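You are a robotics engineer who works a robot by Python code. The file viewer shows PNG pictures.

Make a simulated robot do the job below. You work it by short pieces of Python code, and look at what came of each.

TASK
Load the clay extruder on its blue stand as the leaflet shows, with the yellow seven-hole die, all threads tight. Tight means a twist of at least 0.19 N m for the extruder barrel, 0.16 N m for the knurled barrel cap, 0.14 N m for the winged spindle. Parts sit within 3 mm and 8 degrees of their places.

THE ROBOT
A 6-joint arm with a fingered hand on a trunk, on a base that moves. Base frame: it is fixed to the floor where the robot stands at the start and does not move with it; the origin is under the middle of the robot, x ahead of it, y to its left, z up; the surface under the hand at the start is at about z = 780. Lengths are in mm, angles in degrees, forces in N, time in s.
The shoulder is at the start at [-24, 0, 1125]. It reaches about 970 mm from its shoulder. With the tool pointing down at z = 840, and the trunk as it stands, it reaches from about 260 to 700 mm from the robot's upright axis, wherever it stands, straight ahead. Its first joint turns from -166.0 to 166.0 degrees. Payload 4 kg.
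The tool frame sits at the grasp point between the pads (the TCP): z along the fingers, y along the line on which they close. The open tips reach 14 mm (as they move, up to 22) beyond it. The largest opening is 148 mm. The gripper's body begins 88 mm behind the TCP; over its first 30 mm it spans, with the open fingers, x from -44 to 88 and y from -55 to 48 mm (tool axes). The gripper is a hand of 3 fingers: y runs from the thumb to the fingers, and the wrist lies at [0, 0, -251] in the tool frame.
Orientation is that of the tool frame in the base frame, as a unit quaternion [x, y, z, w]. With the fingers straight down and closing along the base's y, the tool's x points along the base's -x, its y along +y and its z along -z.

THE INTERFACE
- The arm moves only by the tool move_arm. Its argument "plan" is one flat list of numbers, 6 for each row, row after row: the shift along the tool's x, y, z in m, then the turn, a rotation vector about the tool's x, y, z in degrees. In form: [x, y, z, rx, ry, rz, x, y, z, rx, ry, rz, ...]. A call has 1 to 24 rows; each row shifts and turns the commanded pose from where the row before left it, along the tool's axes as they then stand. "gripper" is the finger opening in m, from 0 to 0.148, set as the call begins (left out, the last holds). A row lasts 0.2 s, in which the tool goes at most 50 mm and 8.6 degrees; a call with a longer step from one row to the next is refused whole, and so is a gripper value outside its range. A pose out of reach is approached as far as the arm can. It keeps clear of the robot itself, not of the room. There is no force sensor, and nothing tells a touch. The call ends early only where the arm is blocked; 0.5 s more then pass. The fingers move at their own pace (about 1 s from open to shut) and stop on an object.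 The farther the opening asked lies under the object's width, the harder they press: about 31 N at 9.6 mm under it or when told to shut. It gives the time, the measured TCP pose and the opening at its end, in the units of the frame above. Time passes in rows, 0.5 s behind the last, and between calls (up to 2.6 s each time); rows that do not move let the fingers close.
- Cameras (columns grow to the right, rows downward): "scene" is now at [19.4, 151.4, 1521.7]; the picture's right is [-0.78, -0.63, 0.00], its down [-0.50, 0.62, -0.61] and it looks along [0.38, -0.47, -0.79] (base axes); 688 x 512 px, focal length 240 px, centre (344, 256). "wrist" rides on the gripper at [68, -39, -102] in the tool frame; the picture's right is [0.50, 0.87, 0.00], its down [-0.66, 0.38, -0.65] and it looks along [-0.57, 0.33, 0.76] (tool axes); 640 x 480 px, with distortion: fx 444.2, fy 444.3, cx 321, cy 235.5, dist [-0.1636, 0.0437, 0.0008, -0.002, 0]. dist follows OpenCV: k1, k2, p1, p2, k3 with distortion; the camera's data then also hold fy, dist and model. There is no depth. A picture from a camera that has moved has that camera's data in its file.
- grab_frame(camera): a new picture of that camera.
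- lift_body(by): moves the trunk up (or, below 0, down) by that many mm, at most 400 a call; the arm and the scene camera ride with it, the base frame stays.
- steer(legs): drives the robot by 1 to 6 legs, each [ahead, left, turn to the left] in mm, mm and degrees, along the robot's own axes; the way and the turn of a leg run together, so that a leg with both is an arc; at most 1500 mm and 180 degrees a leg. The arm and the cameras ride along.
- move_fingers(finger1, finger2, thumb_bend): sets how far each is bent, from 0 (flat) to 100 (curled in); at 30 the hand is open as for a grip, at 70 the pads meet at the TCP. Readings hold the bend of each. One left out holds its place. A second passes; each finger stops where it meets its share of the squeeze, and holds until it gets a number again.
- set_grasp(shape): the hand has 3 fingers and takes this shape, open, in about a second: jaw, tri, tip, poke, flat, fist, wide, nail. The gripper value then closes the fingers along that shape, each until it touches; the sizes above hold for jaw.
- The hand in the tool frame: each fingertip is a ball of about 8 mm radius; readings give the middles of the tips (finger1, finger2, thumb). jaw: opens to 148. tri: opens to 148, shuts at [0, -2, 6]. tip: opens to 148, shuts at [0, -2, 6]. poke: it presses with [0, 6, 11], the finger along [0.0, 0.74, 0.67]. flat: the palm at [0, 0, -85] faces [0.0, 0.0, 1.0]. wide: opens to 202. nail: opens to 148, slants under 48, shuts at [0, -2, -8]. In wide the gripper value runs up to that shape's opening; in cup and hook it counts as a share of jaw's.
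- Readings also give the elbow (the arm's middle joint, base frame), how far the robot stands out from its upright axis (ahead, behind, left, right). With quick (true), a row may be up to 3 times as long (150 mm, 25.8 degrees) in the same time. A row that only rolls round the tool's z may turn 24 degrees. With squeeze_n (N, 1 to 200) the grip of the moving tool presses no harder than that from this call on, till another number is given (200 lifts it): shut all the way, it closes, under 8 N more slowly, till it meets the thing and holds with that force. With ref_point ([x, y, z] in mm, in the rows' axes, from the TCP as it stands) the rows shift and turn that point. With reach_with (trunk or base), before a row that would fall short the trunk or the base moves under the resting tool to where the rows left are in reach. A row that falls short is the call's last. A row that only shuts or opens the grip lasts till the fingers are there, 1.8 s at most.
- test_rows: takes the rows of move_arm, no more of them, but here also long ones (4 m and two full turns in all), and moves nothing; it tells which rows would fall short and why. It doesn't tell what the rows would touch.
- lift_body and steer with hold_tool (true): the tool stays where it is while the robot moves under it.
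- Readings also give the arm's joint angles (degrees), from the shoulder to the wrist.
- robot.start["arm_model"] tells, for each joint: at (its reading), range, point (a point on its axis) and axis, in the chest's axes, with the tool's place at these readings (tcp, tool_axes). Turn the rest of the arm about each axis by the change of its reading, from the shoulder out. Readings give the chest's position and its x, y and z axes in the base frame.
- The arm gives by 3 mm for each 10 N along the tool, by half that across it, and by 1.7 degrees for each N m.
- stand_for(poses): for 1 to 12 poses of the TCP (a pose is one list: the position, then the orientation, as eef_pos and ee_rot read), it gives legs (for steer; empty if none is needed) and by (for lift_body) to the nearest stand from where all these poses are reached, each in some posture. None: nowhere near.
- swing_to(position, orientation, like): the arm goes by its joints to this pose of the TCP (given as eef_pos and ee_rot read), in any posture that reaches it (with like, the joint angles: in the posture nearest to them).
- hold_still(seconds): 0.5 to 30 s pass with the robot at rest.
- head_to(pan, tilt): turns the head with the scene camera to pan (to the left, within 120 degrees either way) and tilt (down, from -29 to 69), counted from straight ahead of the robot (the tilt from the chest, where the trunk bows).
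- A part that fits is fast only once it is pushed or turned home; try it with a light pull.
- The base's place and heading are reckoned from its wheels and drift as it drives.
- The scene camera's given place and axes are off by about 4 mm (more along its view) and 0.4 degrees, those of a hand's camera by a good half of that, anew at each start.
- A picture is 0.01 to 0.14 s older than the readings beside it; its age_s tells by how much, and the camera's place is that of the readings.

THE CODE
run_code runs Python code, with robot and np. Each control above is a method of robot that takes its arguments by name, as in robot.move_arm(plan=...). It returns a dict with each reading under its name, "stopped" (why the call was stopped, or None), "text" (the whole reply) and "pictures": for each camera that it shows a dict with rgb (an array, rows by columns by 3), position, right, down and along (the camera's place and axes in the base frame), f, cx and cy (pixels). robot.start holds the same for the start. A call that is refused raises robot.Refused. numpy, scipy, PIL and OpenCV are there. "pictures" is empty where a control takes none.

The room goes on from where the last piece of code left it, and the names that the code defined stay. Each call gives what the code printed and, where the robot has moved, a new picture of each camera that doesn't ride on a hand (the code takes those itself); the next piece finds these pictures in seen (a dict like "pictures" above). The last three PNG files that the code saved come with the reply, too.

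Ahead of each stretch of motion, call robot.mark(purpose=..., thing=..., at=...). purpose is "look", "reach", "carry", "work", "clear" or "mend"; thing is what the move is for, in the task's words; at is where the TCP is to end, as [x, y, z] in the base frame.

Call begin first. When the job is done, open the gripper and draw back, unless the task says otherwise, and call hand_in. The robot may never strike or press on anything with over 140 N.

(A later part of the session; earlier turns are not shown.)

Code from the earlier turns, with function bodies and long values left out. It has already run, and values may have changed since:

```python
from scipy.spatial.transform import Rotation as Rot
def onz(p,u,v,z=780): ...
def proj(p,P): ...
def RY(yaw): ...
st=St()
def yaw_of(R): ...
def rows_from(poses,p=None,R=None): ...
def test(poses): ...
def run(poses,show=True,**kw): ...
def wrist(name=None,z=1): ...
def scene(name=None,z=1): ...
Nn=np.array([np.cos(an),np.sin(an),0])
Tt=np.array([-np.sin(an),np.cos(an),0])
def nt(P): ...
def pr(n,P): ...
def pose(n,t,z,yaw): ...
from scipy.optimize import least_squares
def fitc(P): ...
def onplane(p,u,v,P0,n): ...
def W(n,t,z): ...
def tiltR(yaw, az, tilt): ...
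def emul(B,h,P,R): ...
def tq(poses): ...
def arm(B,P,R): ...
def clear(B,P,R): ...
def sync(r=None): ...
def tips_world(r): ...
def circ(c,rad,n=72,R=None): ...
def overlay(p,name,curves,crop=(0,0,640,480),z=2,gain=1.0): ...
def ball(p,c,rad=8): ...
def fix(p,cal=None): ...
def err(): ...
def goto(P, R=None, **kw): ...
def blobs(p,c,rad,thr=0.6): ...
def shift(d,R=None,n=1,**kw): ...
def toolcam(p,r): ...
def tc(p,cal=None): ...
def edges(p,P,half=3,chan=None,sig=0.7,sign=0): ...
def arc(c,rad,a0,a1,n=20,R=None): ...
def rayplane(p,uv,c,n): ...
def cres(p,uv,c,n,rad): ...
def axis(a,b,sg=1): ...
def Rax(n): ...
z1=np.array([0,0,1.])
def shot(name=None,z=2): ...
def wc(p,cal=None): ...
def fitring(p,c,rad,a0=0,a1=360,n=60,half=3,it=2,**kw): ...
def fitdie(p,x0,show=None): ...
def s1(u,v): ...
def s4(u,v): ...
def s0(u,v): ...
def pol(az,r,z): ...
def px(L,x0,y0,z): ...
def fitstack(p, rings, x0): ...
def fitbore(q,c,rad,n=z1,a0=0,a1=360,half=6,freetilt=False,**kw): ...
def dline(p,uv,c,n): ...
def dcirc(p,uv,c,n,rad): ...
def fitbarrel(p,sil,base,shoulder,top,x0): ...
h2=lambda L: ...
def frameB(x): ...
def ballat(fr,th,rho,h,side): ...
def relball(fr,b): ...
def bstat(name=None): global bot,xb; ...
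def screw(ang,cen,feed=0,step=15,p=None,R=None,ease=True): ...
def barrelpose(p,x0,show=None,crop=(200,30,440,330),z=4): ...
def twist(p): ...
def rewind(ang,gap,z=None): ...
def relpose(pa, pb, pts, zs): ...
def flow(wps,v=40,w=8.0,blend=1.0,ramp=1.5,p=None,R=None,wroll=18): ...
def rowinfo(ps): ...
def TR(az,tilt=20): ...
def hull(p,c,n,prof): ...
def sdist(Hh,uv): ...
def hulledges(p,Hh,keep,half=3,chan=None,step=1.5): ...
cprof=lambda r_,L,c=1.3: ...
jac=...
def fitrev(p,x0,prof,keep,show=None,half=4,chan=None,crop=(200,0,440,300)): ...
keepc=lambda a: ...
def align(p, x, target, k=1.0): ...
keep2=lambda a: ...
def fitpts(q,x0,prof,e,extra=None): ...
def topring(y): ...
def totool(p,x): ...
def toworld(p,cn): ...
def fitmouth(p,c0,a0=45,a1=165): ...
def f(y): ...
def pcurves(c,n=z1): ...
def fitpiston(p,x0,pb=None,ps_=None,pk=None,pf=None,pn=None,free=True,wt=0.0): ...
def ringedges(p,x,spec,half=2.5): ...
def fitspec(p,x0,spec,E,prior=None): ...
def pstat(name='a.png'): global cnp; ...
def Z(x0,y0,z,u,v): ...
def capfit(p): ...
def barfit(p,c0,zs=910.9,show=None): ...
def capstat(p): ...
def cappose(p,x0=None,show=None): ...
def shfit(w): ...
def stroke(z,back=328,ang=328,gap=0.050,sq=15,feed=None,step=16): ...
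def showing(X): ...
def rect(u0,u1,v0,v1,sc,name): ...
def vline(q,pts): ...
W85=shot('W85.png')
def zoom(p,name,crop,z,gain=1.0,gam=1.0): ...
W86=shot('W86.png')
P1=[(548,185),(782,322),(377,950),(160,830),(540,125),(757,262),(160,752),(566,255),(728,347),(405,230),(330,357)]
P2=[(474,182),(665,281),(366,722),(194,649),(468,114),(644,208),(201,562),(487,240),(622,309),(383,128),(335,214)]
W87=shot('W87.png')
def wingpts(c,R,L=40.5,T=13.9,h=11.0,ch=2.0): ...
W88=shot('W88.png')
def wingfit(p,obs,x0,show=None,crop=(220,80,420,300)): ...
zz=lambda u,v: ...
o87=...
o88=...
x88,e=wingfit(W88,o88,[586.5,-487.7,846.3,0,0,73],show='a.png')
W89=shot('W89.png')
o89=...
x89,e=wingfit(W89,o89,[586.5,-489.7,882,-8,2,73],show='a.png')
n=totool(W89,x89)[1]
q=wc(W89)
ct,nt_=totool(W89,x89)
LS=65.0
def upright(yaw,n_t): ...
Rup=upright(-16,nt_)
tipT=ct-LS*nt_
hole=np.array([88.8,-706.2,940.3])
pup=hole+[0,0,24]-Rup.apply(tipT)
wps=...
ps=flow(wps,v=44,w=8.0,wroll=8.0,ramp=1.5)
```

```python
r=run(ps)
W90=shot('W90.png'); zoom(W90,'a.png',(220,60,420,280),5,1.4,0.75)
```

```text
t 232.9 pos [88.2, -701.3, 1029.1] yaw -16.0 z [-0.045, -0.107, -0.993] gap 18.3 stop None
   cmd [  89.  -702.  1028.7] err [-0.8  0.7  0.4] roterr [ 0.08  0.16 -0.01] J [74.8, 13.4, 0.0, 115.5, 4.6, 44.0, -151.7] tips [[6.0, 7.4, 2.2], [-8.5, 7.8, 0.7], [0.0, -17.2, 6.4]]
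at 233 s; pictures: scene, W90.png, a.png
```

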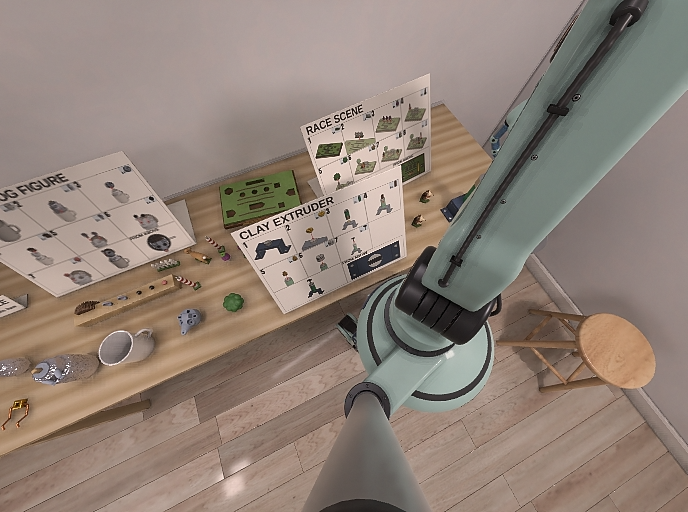

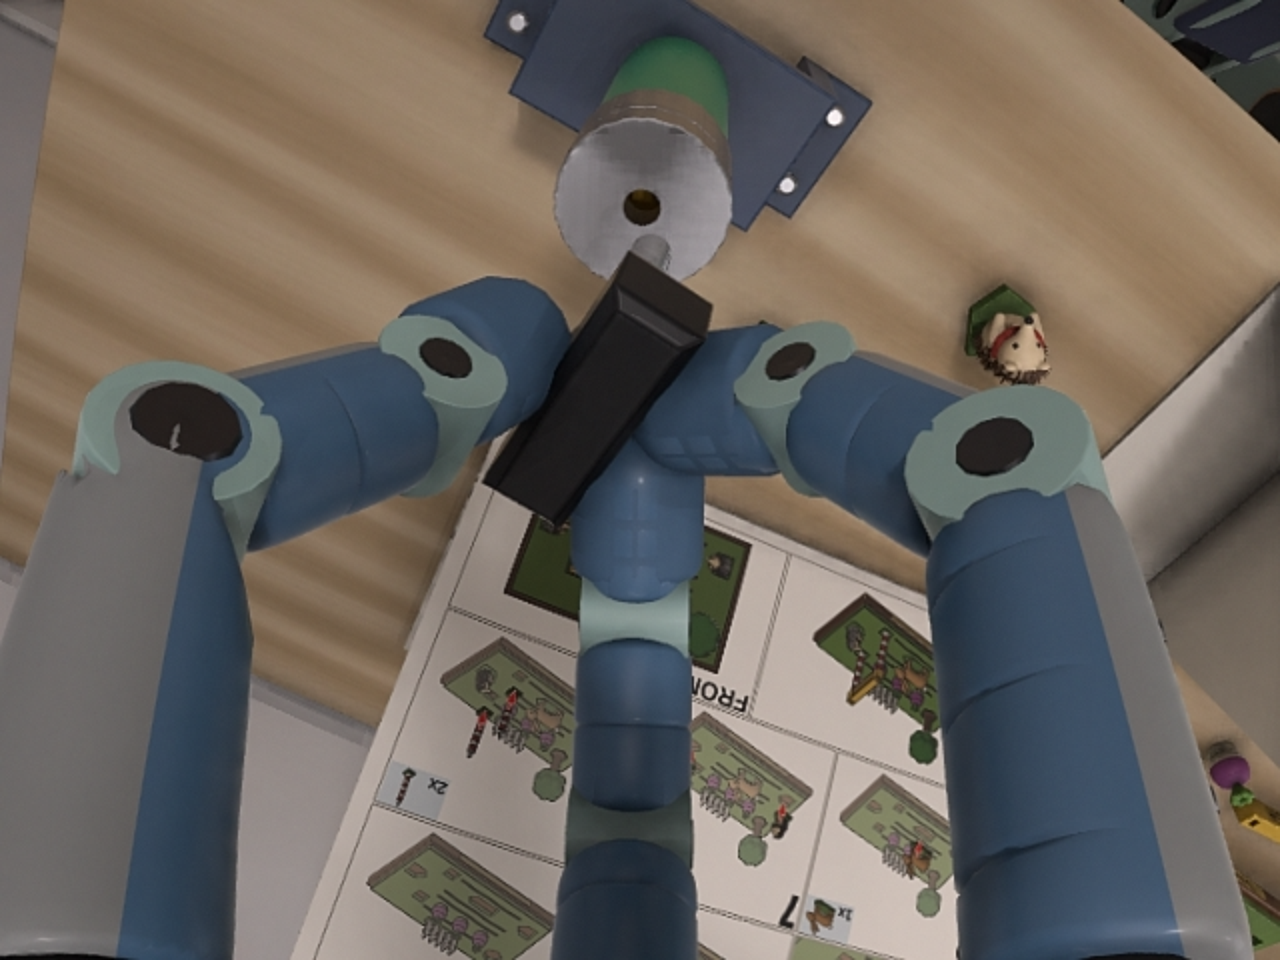

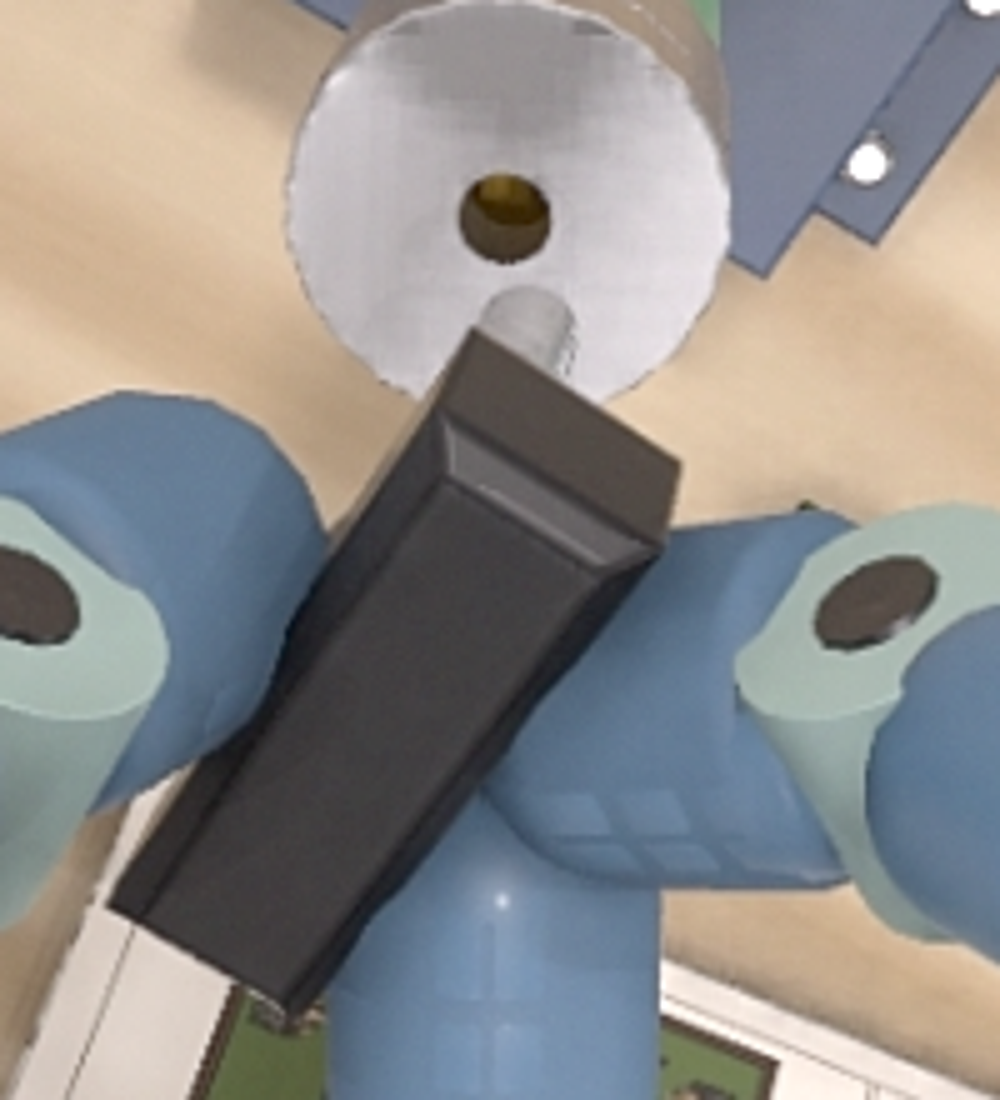

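```python
zoom(W90,'a.png',(295,85,355,145),16,1.1,1.0)
zoom(W90,'b.png',(235,115,365,270),7,2.2,0.7)
```

```text
at 233 s; pictures: a.png, b.png
```

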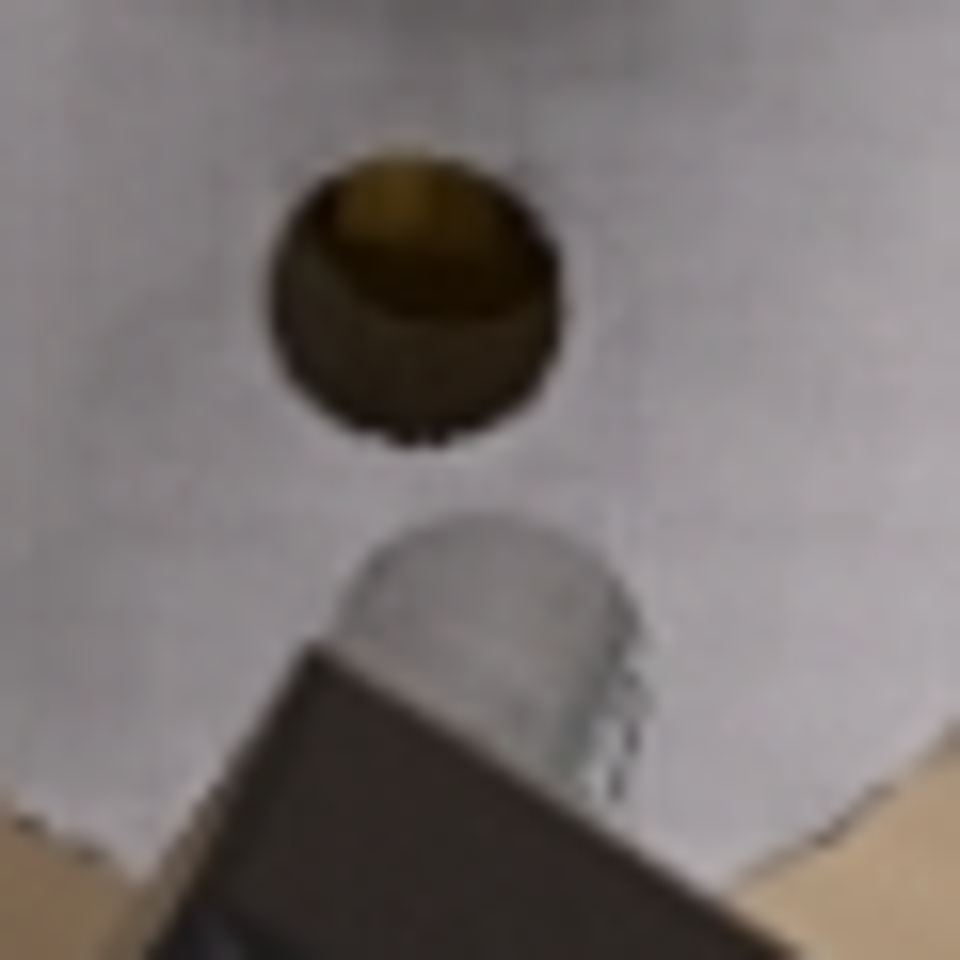

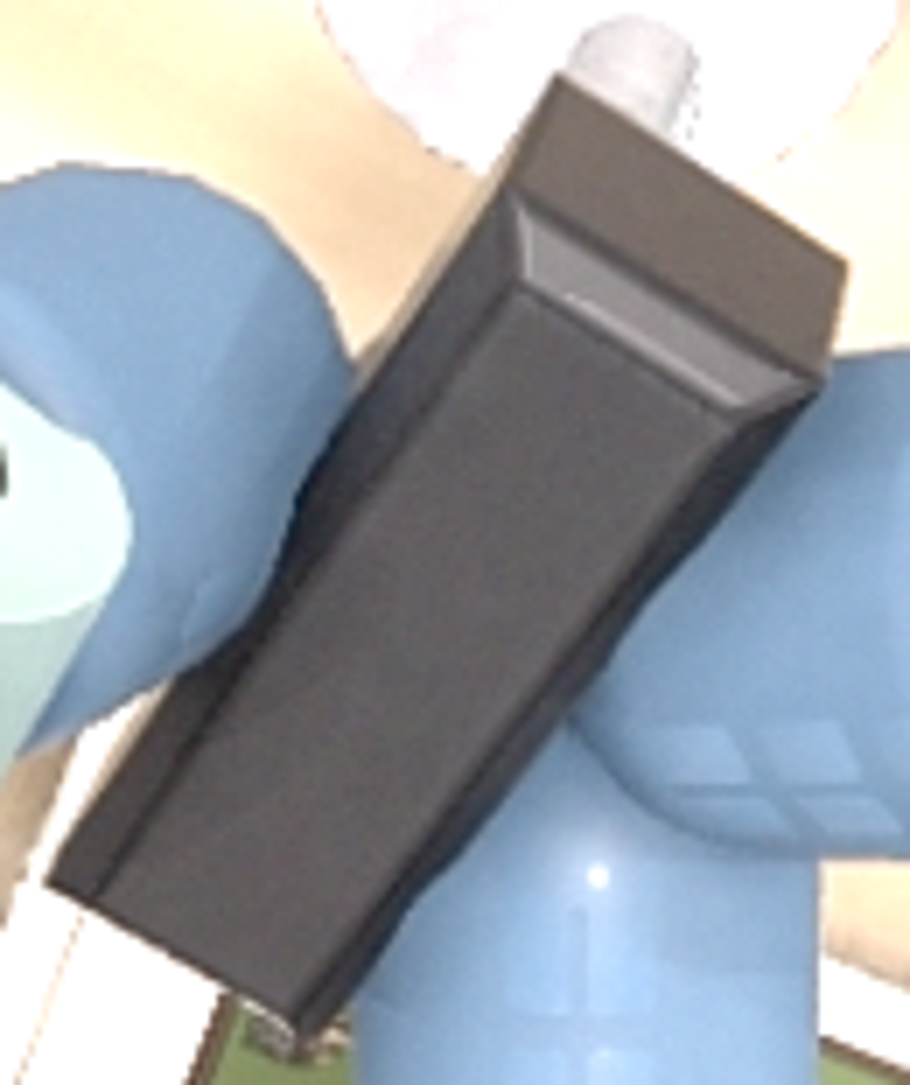

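```python
z7=lambda u,v:Z(235,115,7,u,v); z16=lambda u,v:Z(295,85,16,u,v); z12=lambda u,v:Z(280,90,12,u,v)
o90={'A':z7(513,191),'B':z7(826,381),'C':z7(301,1042),'D':z7(46,884),"A'":z7(557,71),"B'":z7(850,262),'a':z7(523,288),'b':z7(732,418),'d':z7(98,902)}
tip90=[z16(*u) for u in [(335,622),(360,570),(410,527),(480,508),(550,527),(610,575),(645,640)]]
tip89=[z12(*u) for u in [(352,335),(385,295),(430,268),(490,258),(545,285),(582,335),(590,385)]]
keys=['A','B','C','D',"A'","B'","D'",'a','b']
o86=dict(zip(keys,[Z(220,60,5,*u) for u in P2[:9]])); o85=dict(zip(keys,[Z(270,0,10,*u) for u in P1[:9]]))
def model(m):
    L,T,H,cx,cz=m[:5]
    return {'A':(L/2,T/2,0),'B':(L/2,-T/2,0),'C':(-L/2,-T/2,0),'D':(-L/2,T/2,0),"A'":(L/2,T/2,-H),"B'":(L/2,-T/2,-H),"D'":(-L/2,T/2,-H),'a':(L/2-cx,T/2-cx,cz),'b':(L/2-cx,-T/2+cx,cz),'d':(-L/2+cx,T/2-cx,cz)}
RR=lambda x:Rax(axis(x[3],x[4]))*Rot.from_euler('z',x[5],degrees=True)
def wres(q,x,m,obs): M=model(m); return (proj(q,RR(x).apply(np.array([M[k] for k in obs]))+x[:3])-np.array(list(obs.values()))).ravel()
def tres(q,x,LS,rs,pts):
    n=axis(x[3],x[4]); return cres(q,np.array(pts),x[:3]-LS*n,n,rs)*2.4
views=[(W85,o85),(W86,o86),(W87,o87),(W88,o88),(W89,o89),(W90,o90)]
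X0=[[586.5,-487.7,846.3,0,0,73]]*3+[list(x88),list(x89),[88,-706,1029,0,0,164]]
Q=[wc(w) for w,_ in views]
def F(v):
    m=v[:7]; xs=v[7:].reshape(-1,6); out=[(m[0]-40.5)*10*np.ones(1),(m[6]-4.0)*3*np.ones(1)]
    for i,(w,o) in enumerate(views):
        out.append(wres(Q[i],xs[i],m,o))
        if i<3: out.append(xs[i][3:5]*1.0)
    out.append(tres(Q[4],xs[4],m[5],m[6],tip89)); out.append(tres(Q[5],xs[5],m[5],m[6],tip90))
    return np.concatenate(out)
o=least_squares(F,np.r_[40.5,13.9,11,2,2,65,4,np.ravel(X0)],jac=jac(F),loss='soft_l1',f_scale=0.4)
SM=o.x[:7]; xs=o.x[7:].reshape(-1,6); print(SM); print(xs); print(np.abs(o.fun).max(),np.median(np.abs(o.fun)))
x90=xs[5]; print('tip',x90[:3]-SM[5]*axis(*x90[3:5]),'tool',totool(W90,x90))
q=wc(W90); print('hole',fitring(q,onz(q,321,103,940.3),4.35,half=2)[:3],'cap',fitring(q,onz(q,321,103,940.3),20.4,a0=100,a1=320,half=3)[:3])
print(W90['tcp'])
```

```text
[40.5  13.94 10.75  2.22  1.96 63.18  4.01]
[[ 586.71 -488.66  843.46    0.14   -0.03   72.99]
 [ 586.56 -487.85  846.07    0.24   -0.04   73.05]
 [ 586.96 -487.58  846.72    0.09   -0.05   73.01]
 [ 587.15 -489.06  848.89   -2.86    0.67   72.85]
 [ 585.38 -489.63  882.51   -9.03    2.88   72.12]
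 [  87.35 -706.29 1030.42   -0.41   -3.82  162.47]]
2.1527694669996436 0.1657824503474572
tip [  87.81 -702.08  967.38] tool (array([-0.79, -5.42, -1.34]), array([ 0.  , -0.18, -0.98]))
hole (array([  89.39, -706.2 ,  940.3 ]), np.float64(4.290746422593489), np.float64(0.030596414280908757)) cap (array([  89.06, -706.17,  940.3 ]), np.float64(20.216813548639553), np.float64(0.21884339600750025))
[  88.   -701.04 1028.47]
at 233 s; pictures: none, as the robot has not moved
```

```python
LS=63.5
xt=np.r_[x90[:3]-LS*axis(*x90[3:5]),x90[3:5]]
p1,R1=align(W90,xt,[89.35,-706.2,944.5],k=1.05); print(p1,R1.apply([0,0,1]),yaw_of(R1))
ps=flow([(p1,R1)],v=9,w=2,wroll=2,ramp=1); print(rowinfo(ps))
r=run(ps)
W91=shot('W91.png')
zoom(W91,'a.png',(295,95,355,155),16,1.1,1.0)
zoom(W91,'b.png',(235,115,365,270),7,2.2,0.7)
```

```text
[  90.99 -701.88 1005.93] [-0.05 -0.18 -0.98] -16.06802958841097
(4, array([4., 8., 8., 4.]), array([0., 0., 0., 0.]), array([0.7, 1.3, 1.3, 0.7]))
t 234.3 pos [88.4, -704.9, 1005.5] yaw -15.9 z [-0.051, -0.178, -0.983] gap 18.2 stop None
   cmd [  91.  -701.9 1005.9] err [-2.6 -3.  -0.4] roterr [-0.04  0.09  0.12] J [73.3, 14.0, 0.0, 119.7, 2.5, 35.3, -148.7] tips [[6.0, 7.4, 2.2], [-8.5, 7.8, 0.7], [0.0, -17.2, 6.4]]
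at 234 s; pictures: scene, W91.png, a.png, b.png
```

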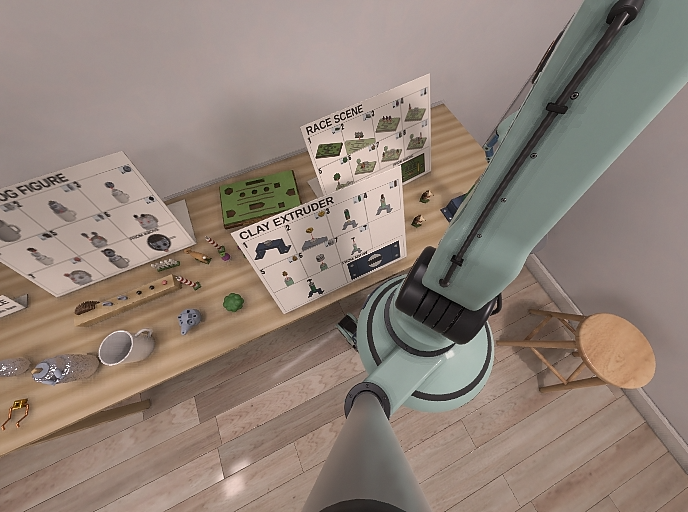

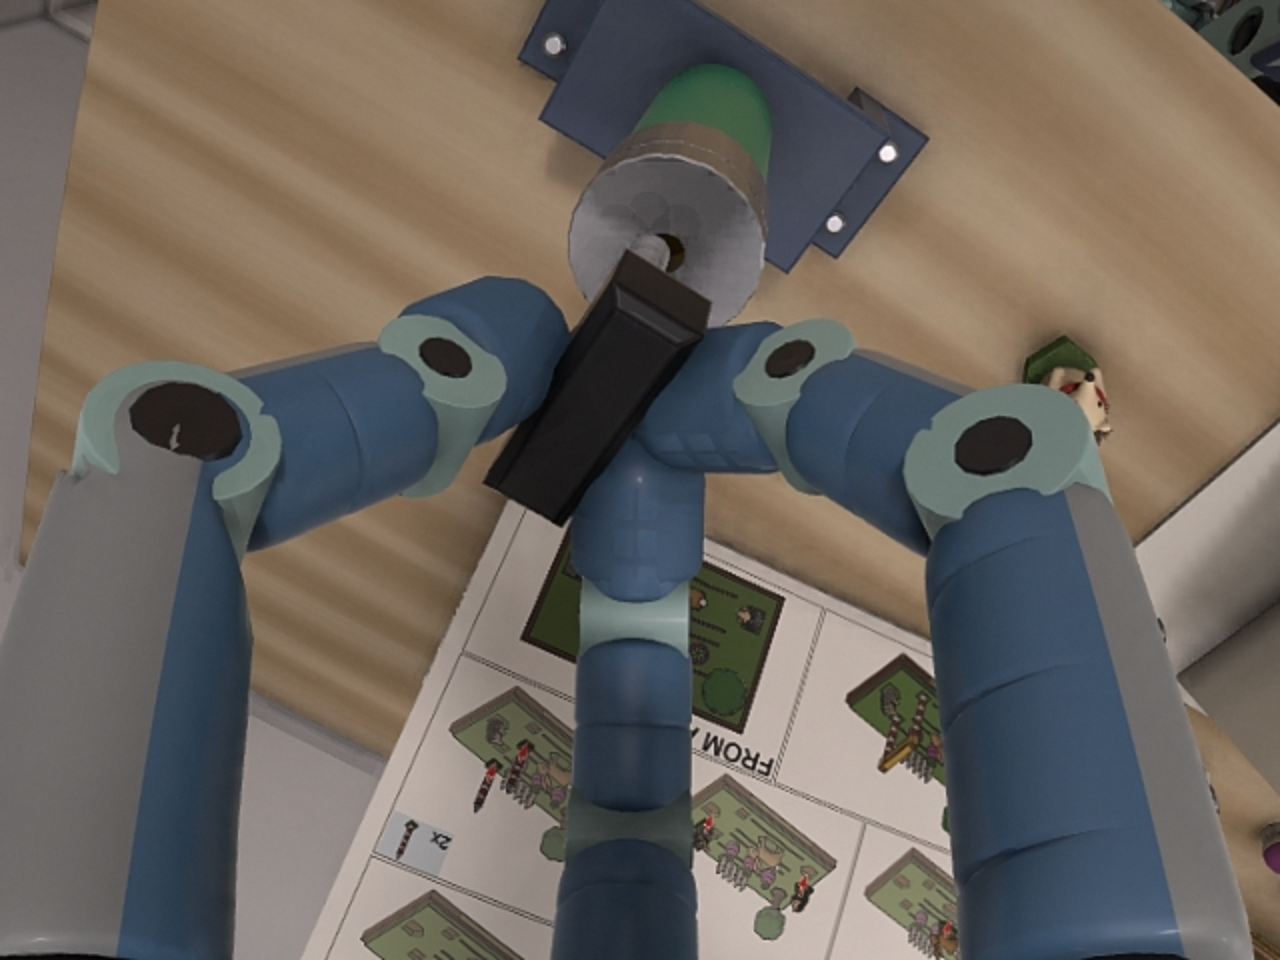

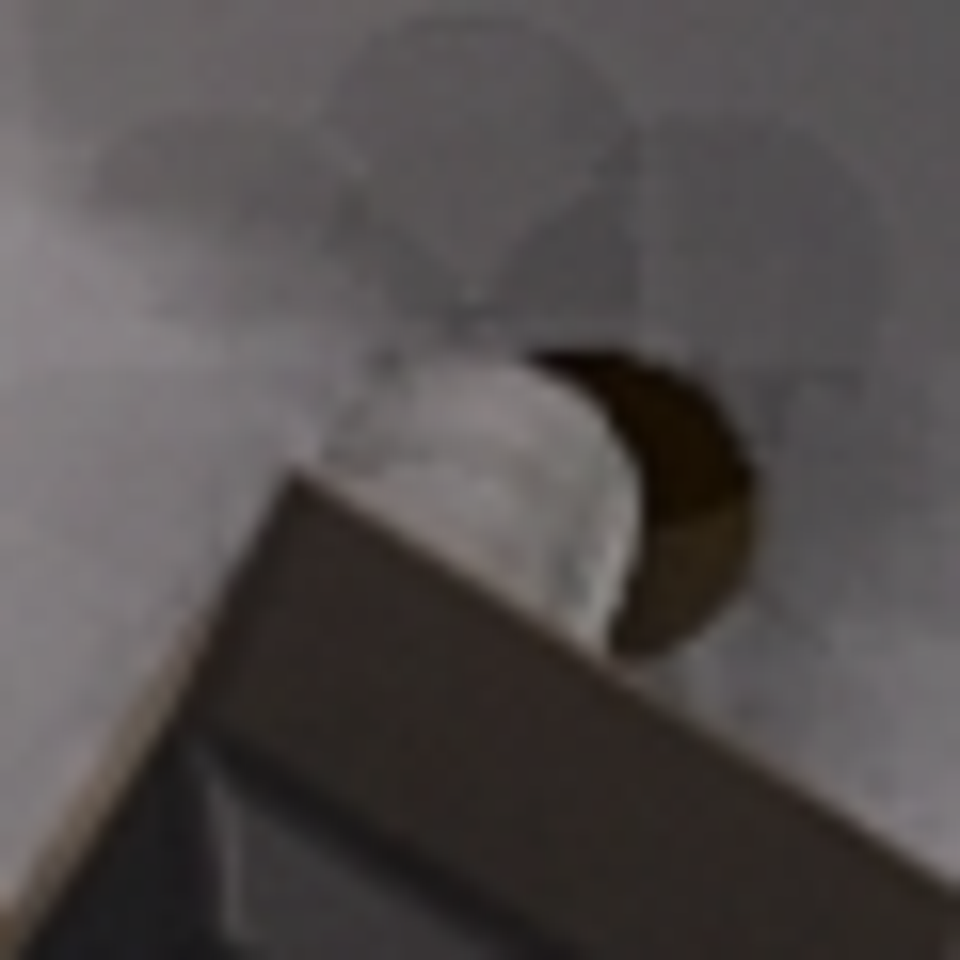

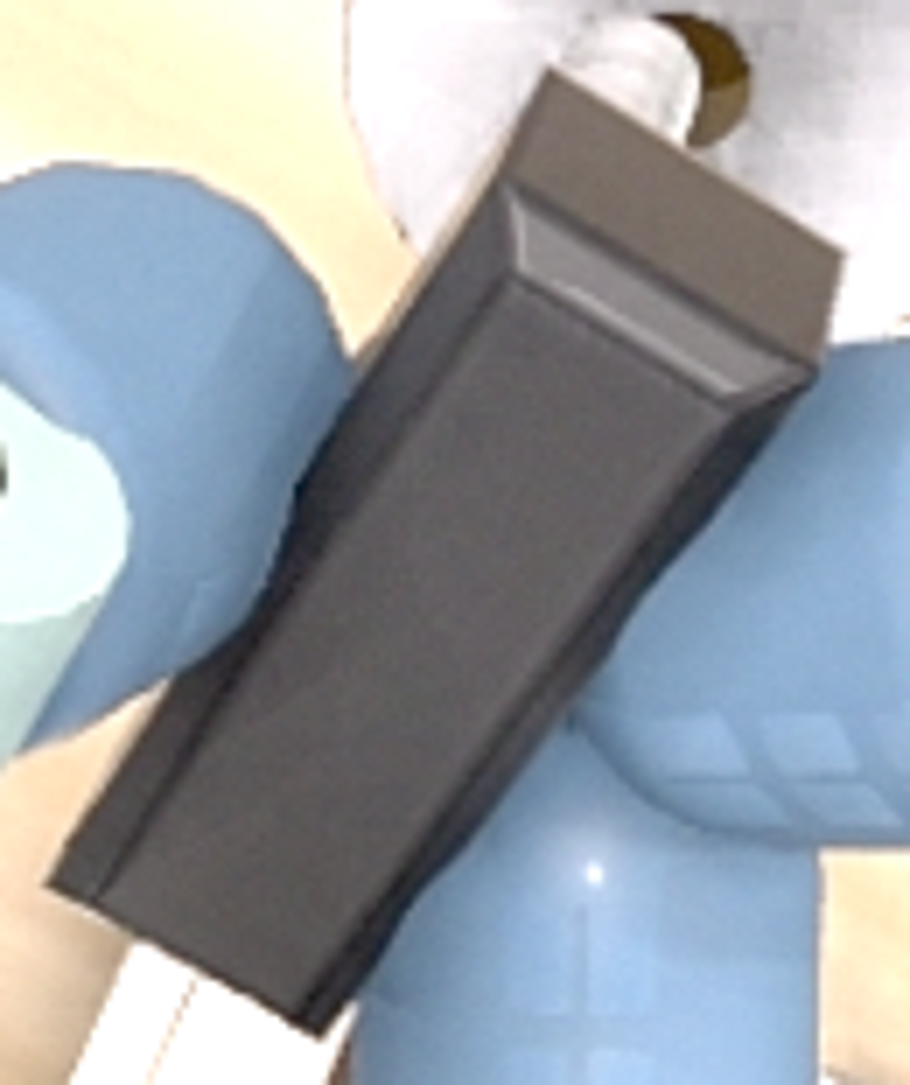

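```python
z16b=lambda u,v:Z(295,95,16,u,v)
o91={'A':z7(505,184),'B':z7(818,370),'C':z7(322,1039),'D':z7(44,884),"A'":z7(549,65),"B'":z7(846,255),'a':z7(516,275),'b':z7(727,403),'d':z7(97,902)}
tip91=[z16b(*u) for u in [(322,455),(345,410),(400,368),(460,352),(530,364),(590,400),(630,452),(644,510)]]
hole91=[z16b(*u) for u in [(540,352),(600,347),(660,362),(715,400),(750,460),(757,520),(742,580),(700,630),(640,660)]]
def spfit(p,obs,tip,x0,LS=63.5):
    q=wc(p)
    f=lambda x:np.r_[wres(q,x,SM,obs),tres(q,x,LS,4.0,tip) if tip else []]
    o=least_squares(f,np.array(x0,float),jac=jac(f),loss='soft_l1',f_scale=0.4); x=o.x
    return x,x[:3]-LS*axis(*x[3:5]),np.round(np.abs(o.fun).max(),2)
q=wc(W91)
for L in (62,63.5,65):
    x91,tp,e=spfit(W91,o91,tip91,[89,-709,1007,0,0,163],LS=L); print(L,x91,tp,e)
print('no tip',spfit(W91,o91,None,[89,-709,1007,0,0,163]))
for z in (939.3,940.3,941.3):
    hh=least_squares(lambda y:cres(q,np.array(hole91),np.r_[y,z],z1,4.3),[89,-706]).x
    print(z,'hole',hh,'cap',fitring(q,np.r_[hh,z],20.3,a0=95,a1=300,half=3)[:3])
print(W91['tcp'],W91['tcp_cam'],W91['tcp_read'])
```

```text
62 [  88.05 -709.67 1008.26    0.07    0.1   163.14] [  87.98 -709.78  946.26] 1.53
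63.5 [  88.24 -709.69 1007.91   -0.42    0.16  163.09] [  88.7  -709.87  944.41] 1.69
65 [  88.44 -709.72 1007.56   -0.87    0.22  163.05] [  89.43 -709.96  942.57] 1.78
no tip (array([  88.22, -709.68, 1007.96,   -0.15,    0.57,  163.03]), array([  88.39, -710.31,  944.47]), np.float64(1.48))
939.3 hole [  90.03 -707.2 ] cap (array([  90.57, -707.16,  939.3 ]), np.float64(20.71453324812728), np.float64(0.25357649172343244))
940.3 hole [  89.63 -707.2 ] cap (array([  90.17, -707.12,  940.3 ]), np.float64(20.598928325904783), np.float64(0.24368374861661124))
941.3 hole [  89.23 -707.19] cap (array([  89.75, -707.08,  941.3 ]), np.float64(20.4815913822202), np.float64(0.2413397039425096))
[  89.04 -704.43 1005.67] [  89.69 -703.97 1005.85] [  88.4 -704.9 1005.5]
at 234 s; pictures: none, as the robot has not moved
```

```python
r=run([(st.p+[0.6,2.0,-0.5],st.R),(st.p+[0.7,2.9,-1.5],st.R)])
W92=shot()
zoom(W92,'a.png',(295,95,355,155),16,1.1,1.0)
def holefit(p,z=940.8):
    q=wc(p); az=yaw_of(p['R'])+210
    c,rad,res,e=fitring(q,[89.4,-706.8,z],20.4,a0=az-110,a1=az+100,half=5,it=3); return c,rad,res
print(holefit(W91),holefit(W92),W92['tcp'])
c_t,n_t=totool(W91,x91:=spfit(W91,o91,tip91,[89,-709,1007,0,0,163])[0]); tipT=c_t-63.5*n_t
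print('tip now',W92['tcp']+W92['R'].apply(tipT),'before',W91['tcp']+W91['R'].apply(tipT))
```

```text
t 235.2 pos [88.9, -700.3, 1005.3] yaw -15.9 z [-0.051, -0.178, -0.983] gap 18.2 stop None
   cmd [  91.7 -699.  1004.4] err [-2.8 -1.3  0.9] roterr [-0.04  0.09  0.12] J [73.1, 13.7, 0.0, 120.4, 2.4, 34.9, -148.4] tips [[6.0, 7.4, 2.2], [-8.5, 7.8, 0.7], [0.0, -17.2, 6.4]]
(array([  89.88, -707.22,  940.8 ]), np.float64(20.481785427872595), np.float64(0.2500692645517226)) (array([  88.59, -706.51,  940.8 ]), np.float64(20.540489755341444), np.float64(0.146051275055477)) [  88.8  -700.06 1004.86]
tip now [  88.35 -705.58  943.61] before [  88.7  -709.87  944.41]
at 235 s; pictures: scene, a.png
```

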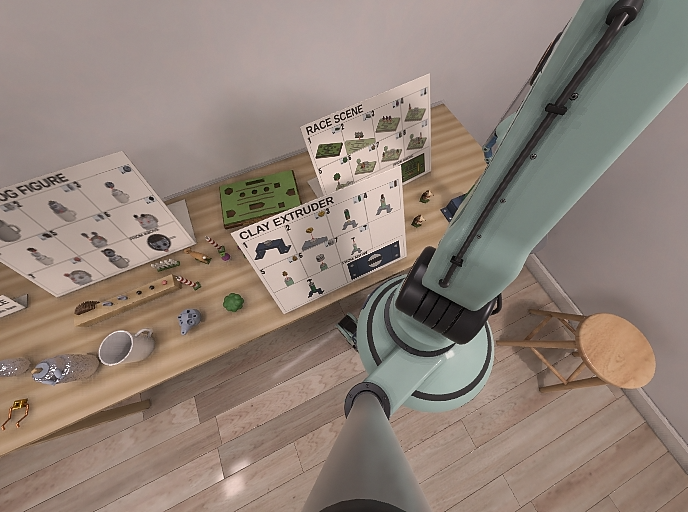

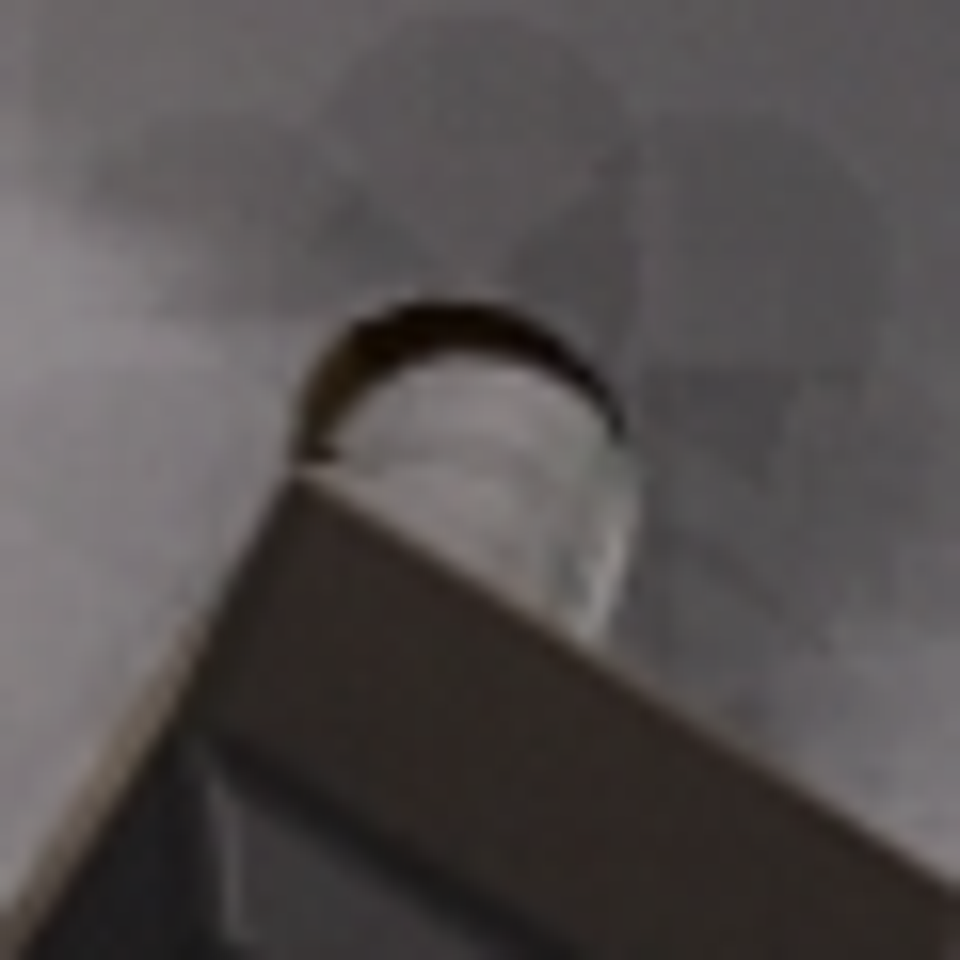

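```python
q=wc(W92)
hole92=[z16b(*u) for u in [(297,455),(303,400),(335,345),(390,308),(455,297),(520,308),(580,352),(622,420)]]
for z in (940.3,941.3):
    print(least_squares(lambda y:cres(q,np.array(hole92),np.r_[y,z],z1,4.3),[89,-706]).x)
p0=st.p.copy()
r=run([(p0+[0,-0.6,-1.5],st.R),(p0+[0,-0.7,-3.5],st.R),(p0+[0,-0.7,-5.5],st.R),(p0+[0,-0.7,-7],st.R)])
W93=shot('W93.png')
zoom(W93,'a.png',(295,95,355,155),16,1.1,1.0)
print(holefit(W93),'tip if unmoved',W93['tcp']+W93['R'].apply(tipT))
zoom(W93,'b.png',(235,115,365,270),7,2.2,0.7)
```

```text
[  88.71 -706.5 ]
[  88.32 -706.43]
t 236.4 pos [91.7, -701.1, 997.9] yaw -15.9 z [-0.051, -0.178, -0.983] gap 18.3 stop None
   cmd [  91.7 -699.7  997.4] err [ 0.  -1.4  0.5] roterr [-0.04  0.09  0.12] J [72.9, 14.4, 0.0, 120.6, 2.4, 33.7, -148.3] tips [[5.6, 6.7, 2.0], [-8.2, 7.7, 1.8], [0.0, -17.2, 6.4]]
(array([  90.08, -706.  ,  940.8 ]), np.float64(20.546654999620035), np.float64(0.2338734164740437)) tip if unmoved [  90.46 -705.9   936.75]
at 236 s; pictures: scene, W93.png, a.png, b.png
```

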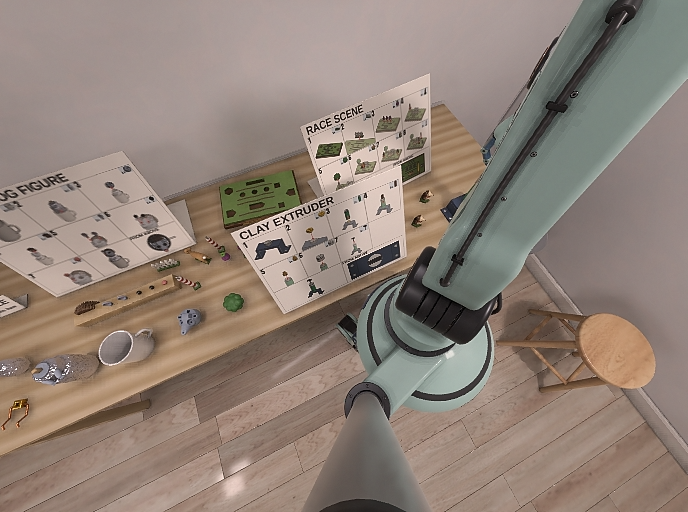

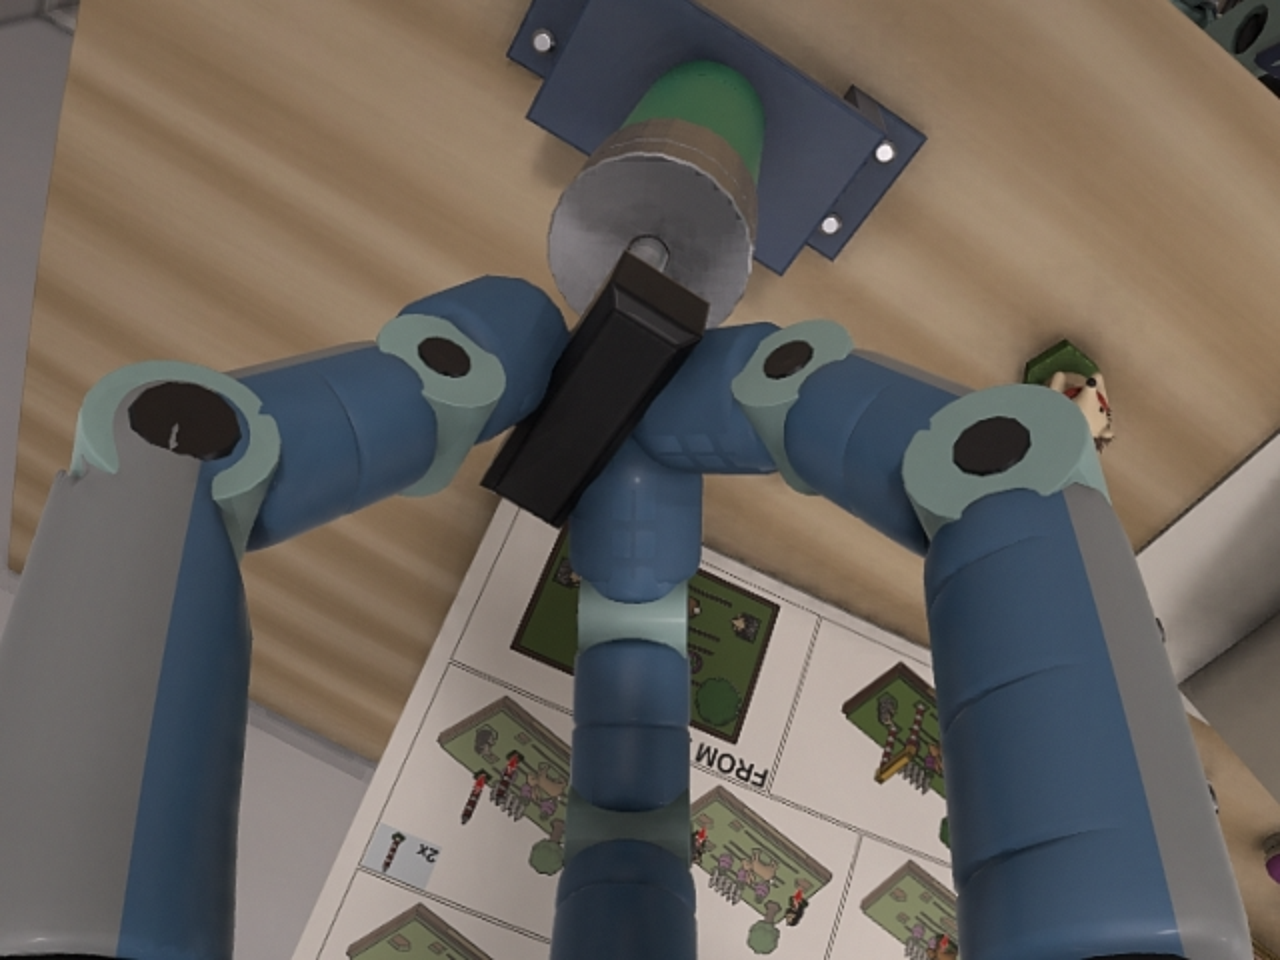

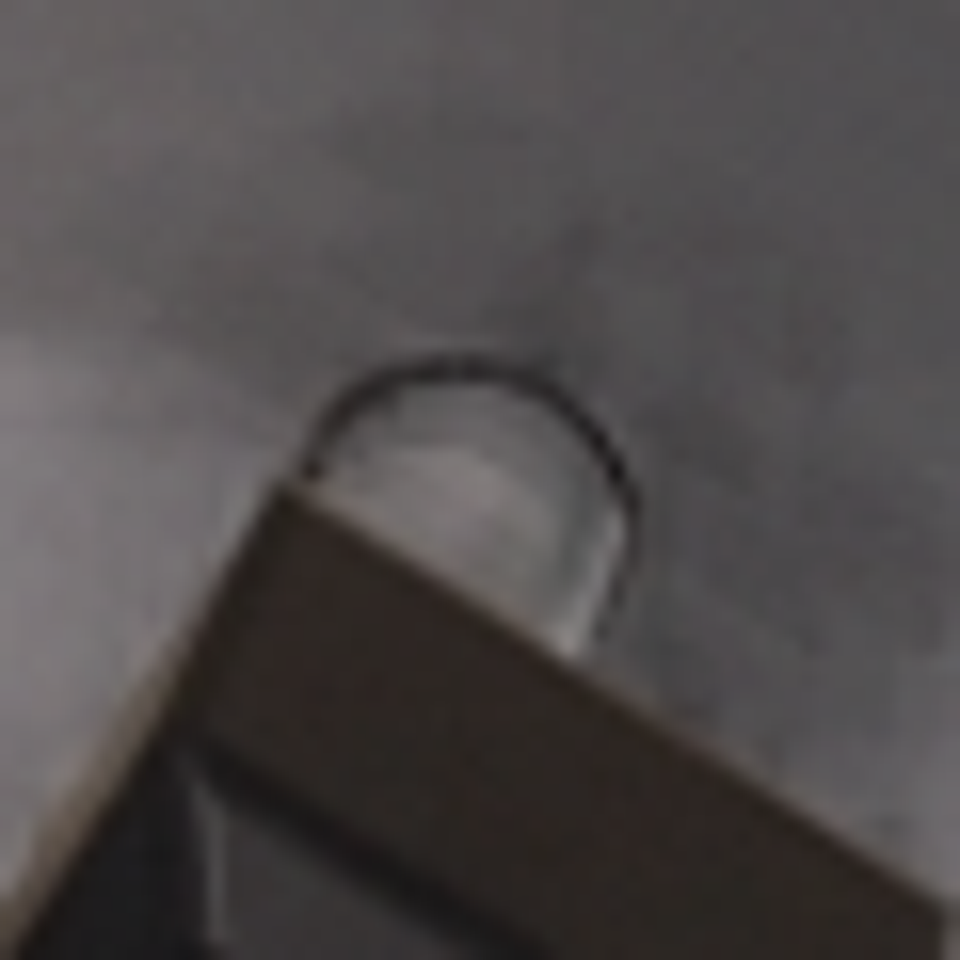

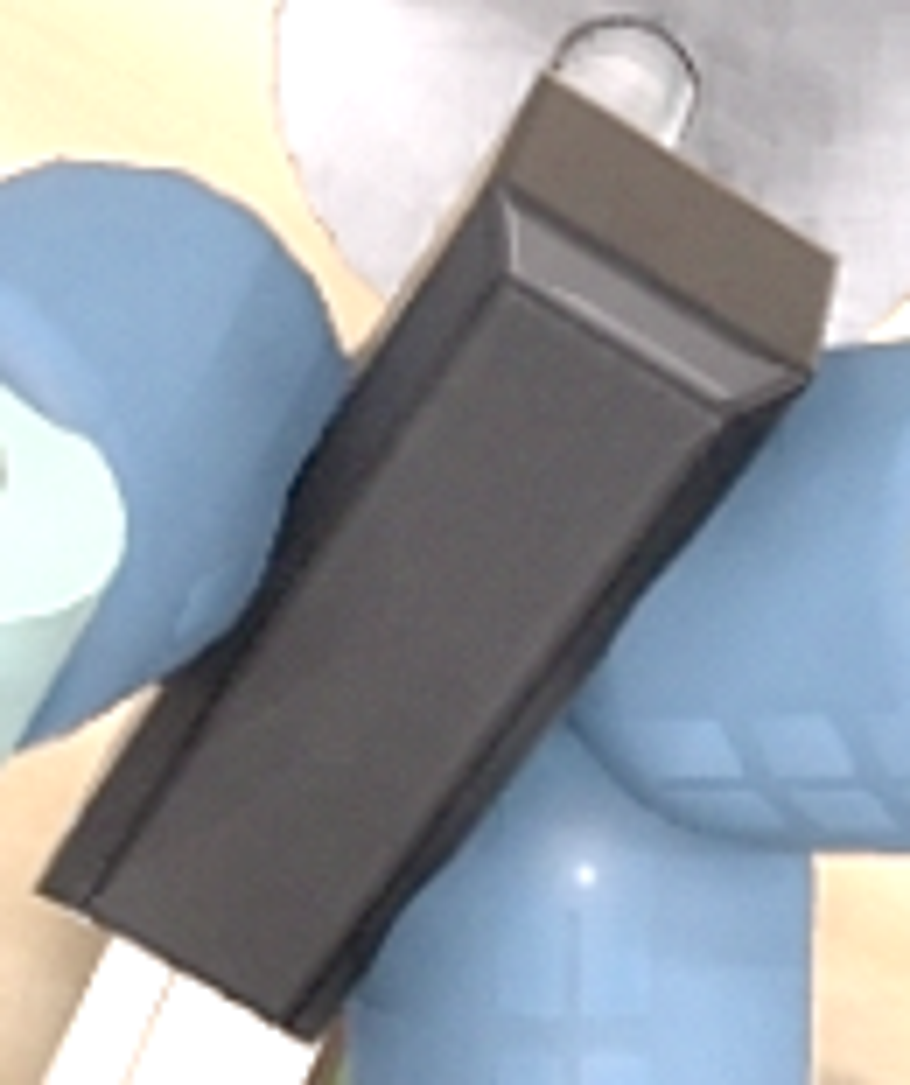

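```python
p0=st.p.copy()
r=run([(p0+[-0.2,0,-d],st.R) for d in (2,4,6)])
W94=shot('W94.png')
print(holefit(W94),'tip if unmoved',W94['tcp']+W94['R'].apply(tipT))
zoom(W94,'b.png',(235,115,365,270),7,2.2,0.7)
```

```text
t 237.1 pos [90.9, -701.3, 995.7] yaw -15.9 z [-0.054, -0.181, -0.982] gap 19.4 stop None
   cmd [  91.5 -699.7  991.4] err [-0.6 -1.6  4.3] roterr [-0.25  0.24  0.11] J [72.7, 14.6, 0.0, 120.8, 2.2, 33.2, -147.9] tips [[5.8, 6.6, 1.1], [-6.7, 7.2, -0.2], [0.0, -17.2, 6.4]]
(array([  89.18, -706.93,  940.8 ]), np.float64(20.331907445689854), np.float64(0.10645526519617121)) tip if unmoved [  90.21 -706.81  934.58]
at 237 s; pictures: scene, W94.png, b.png
```

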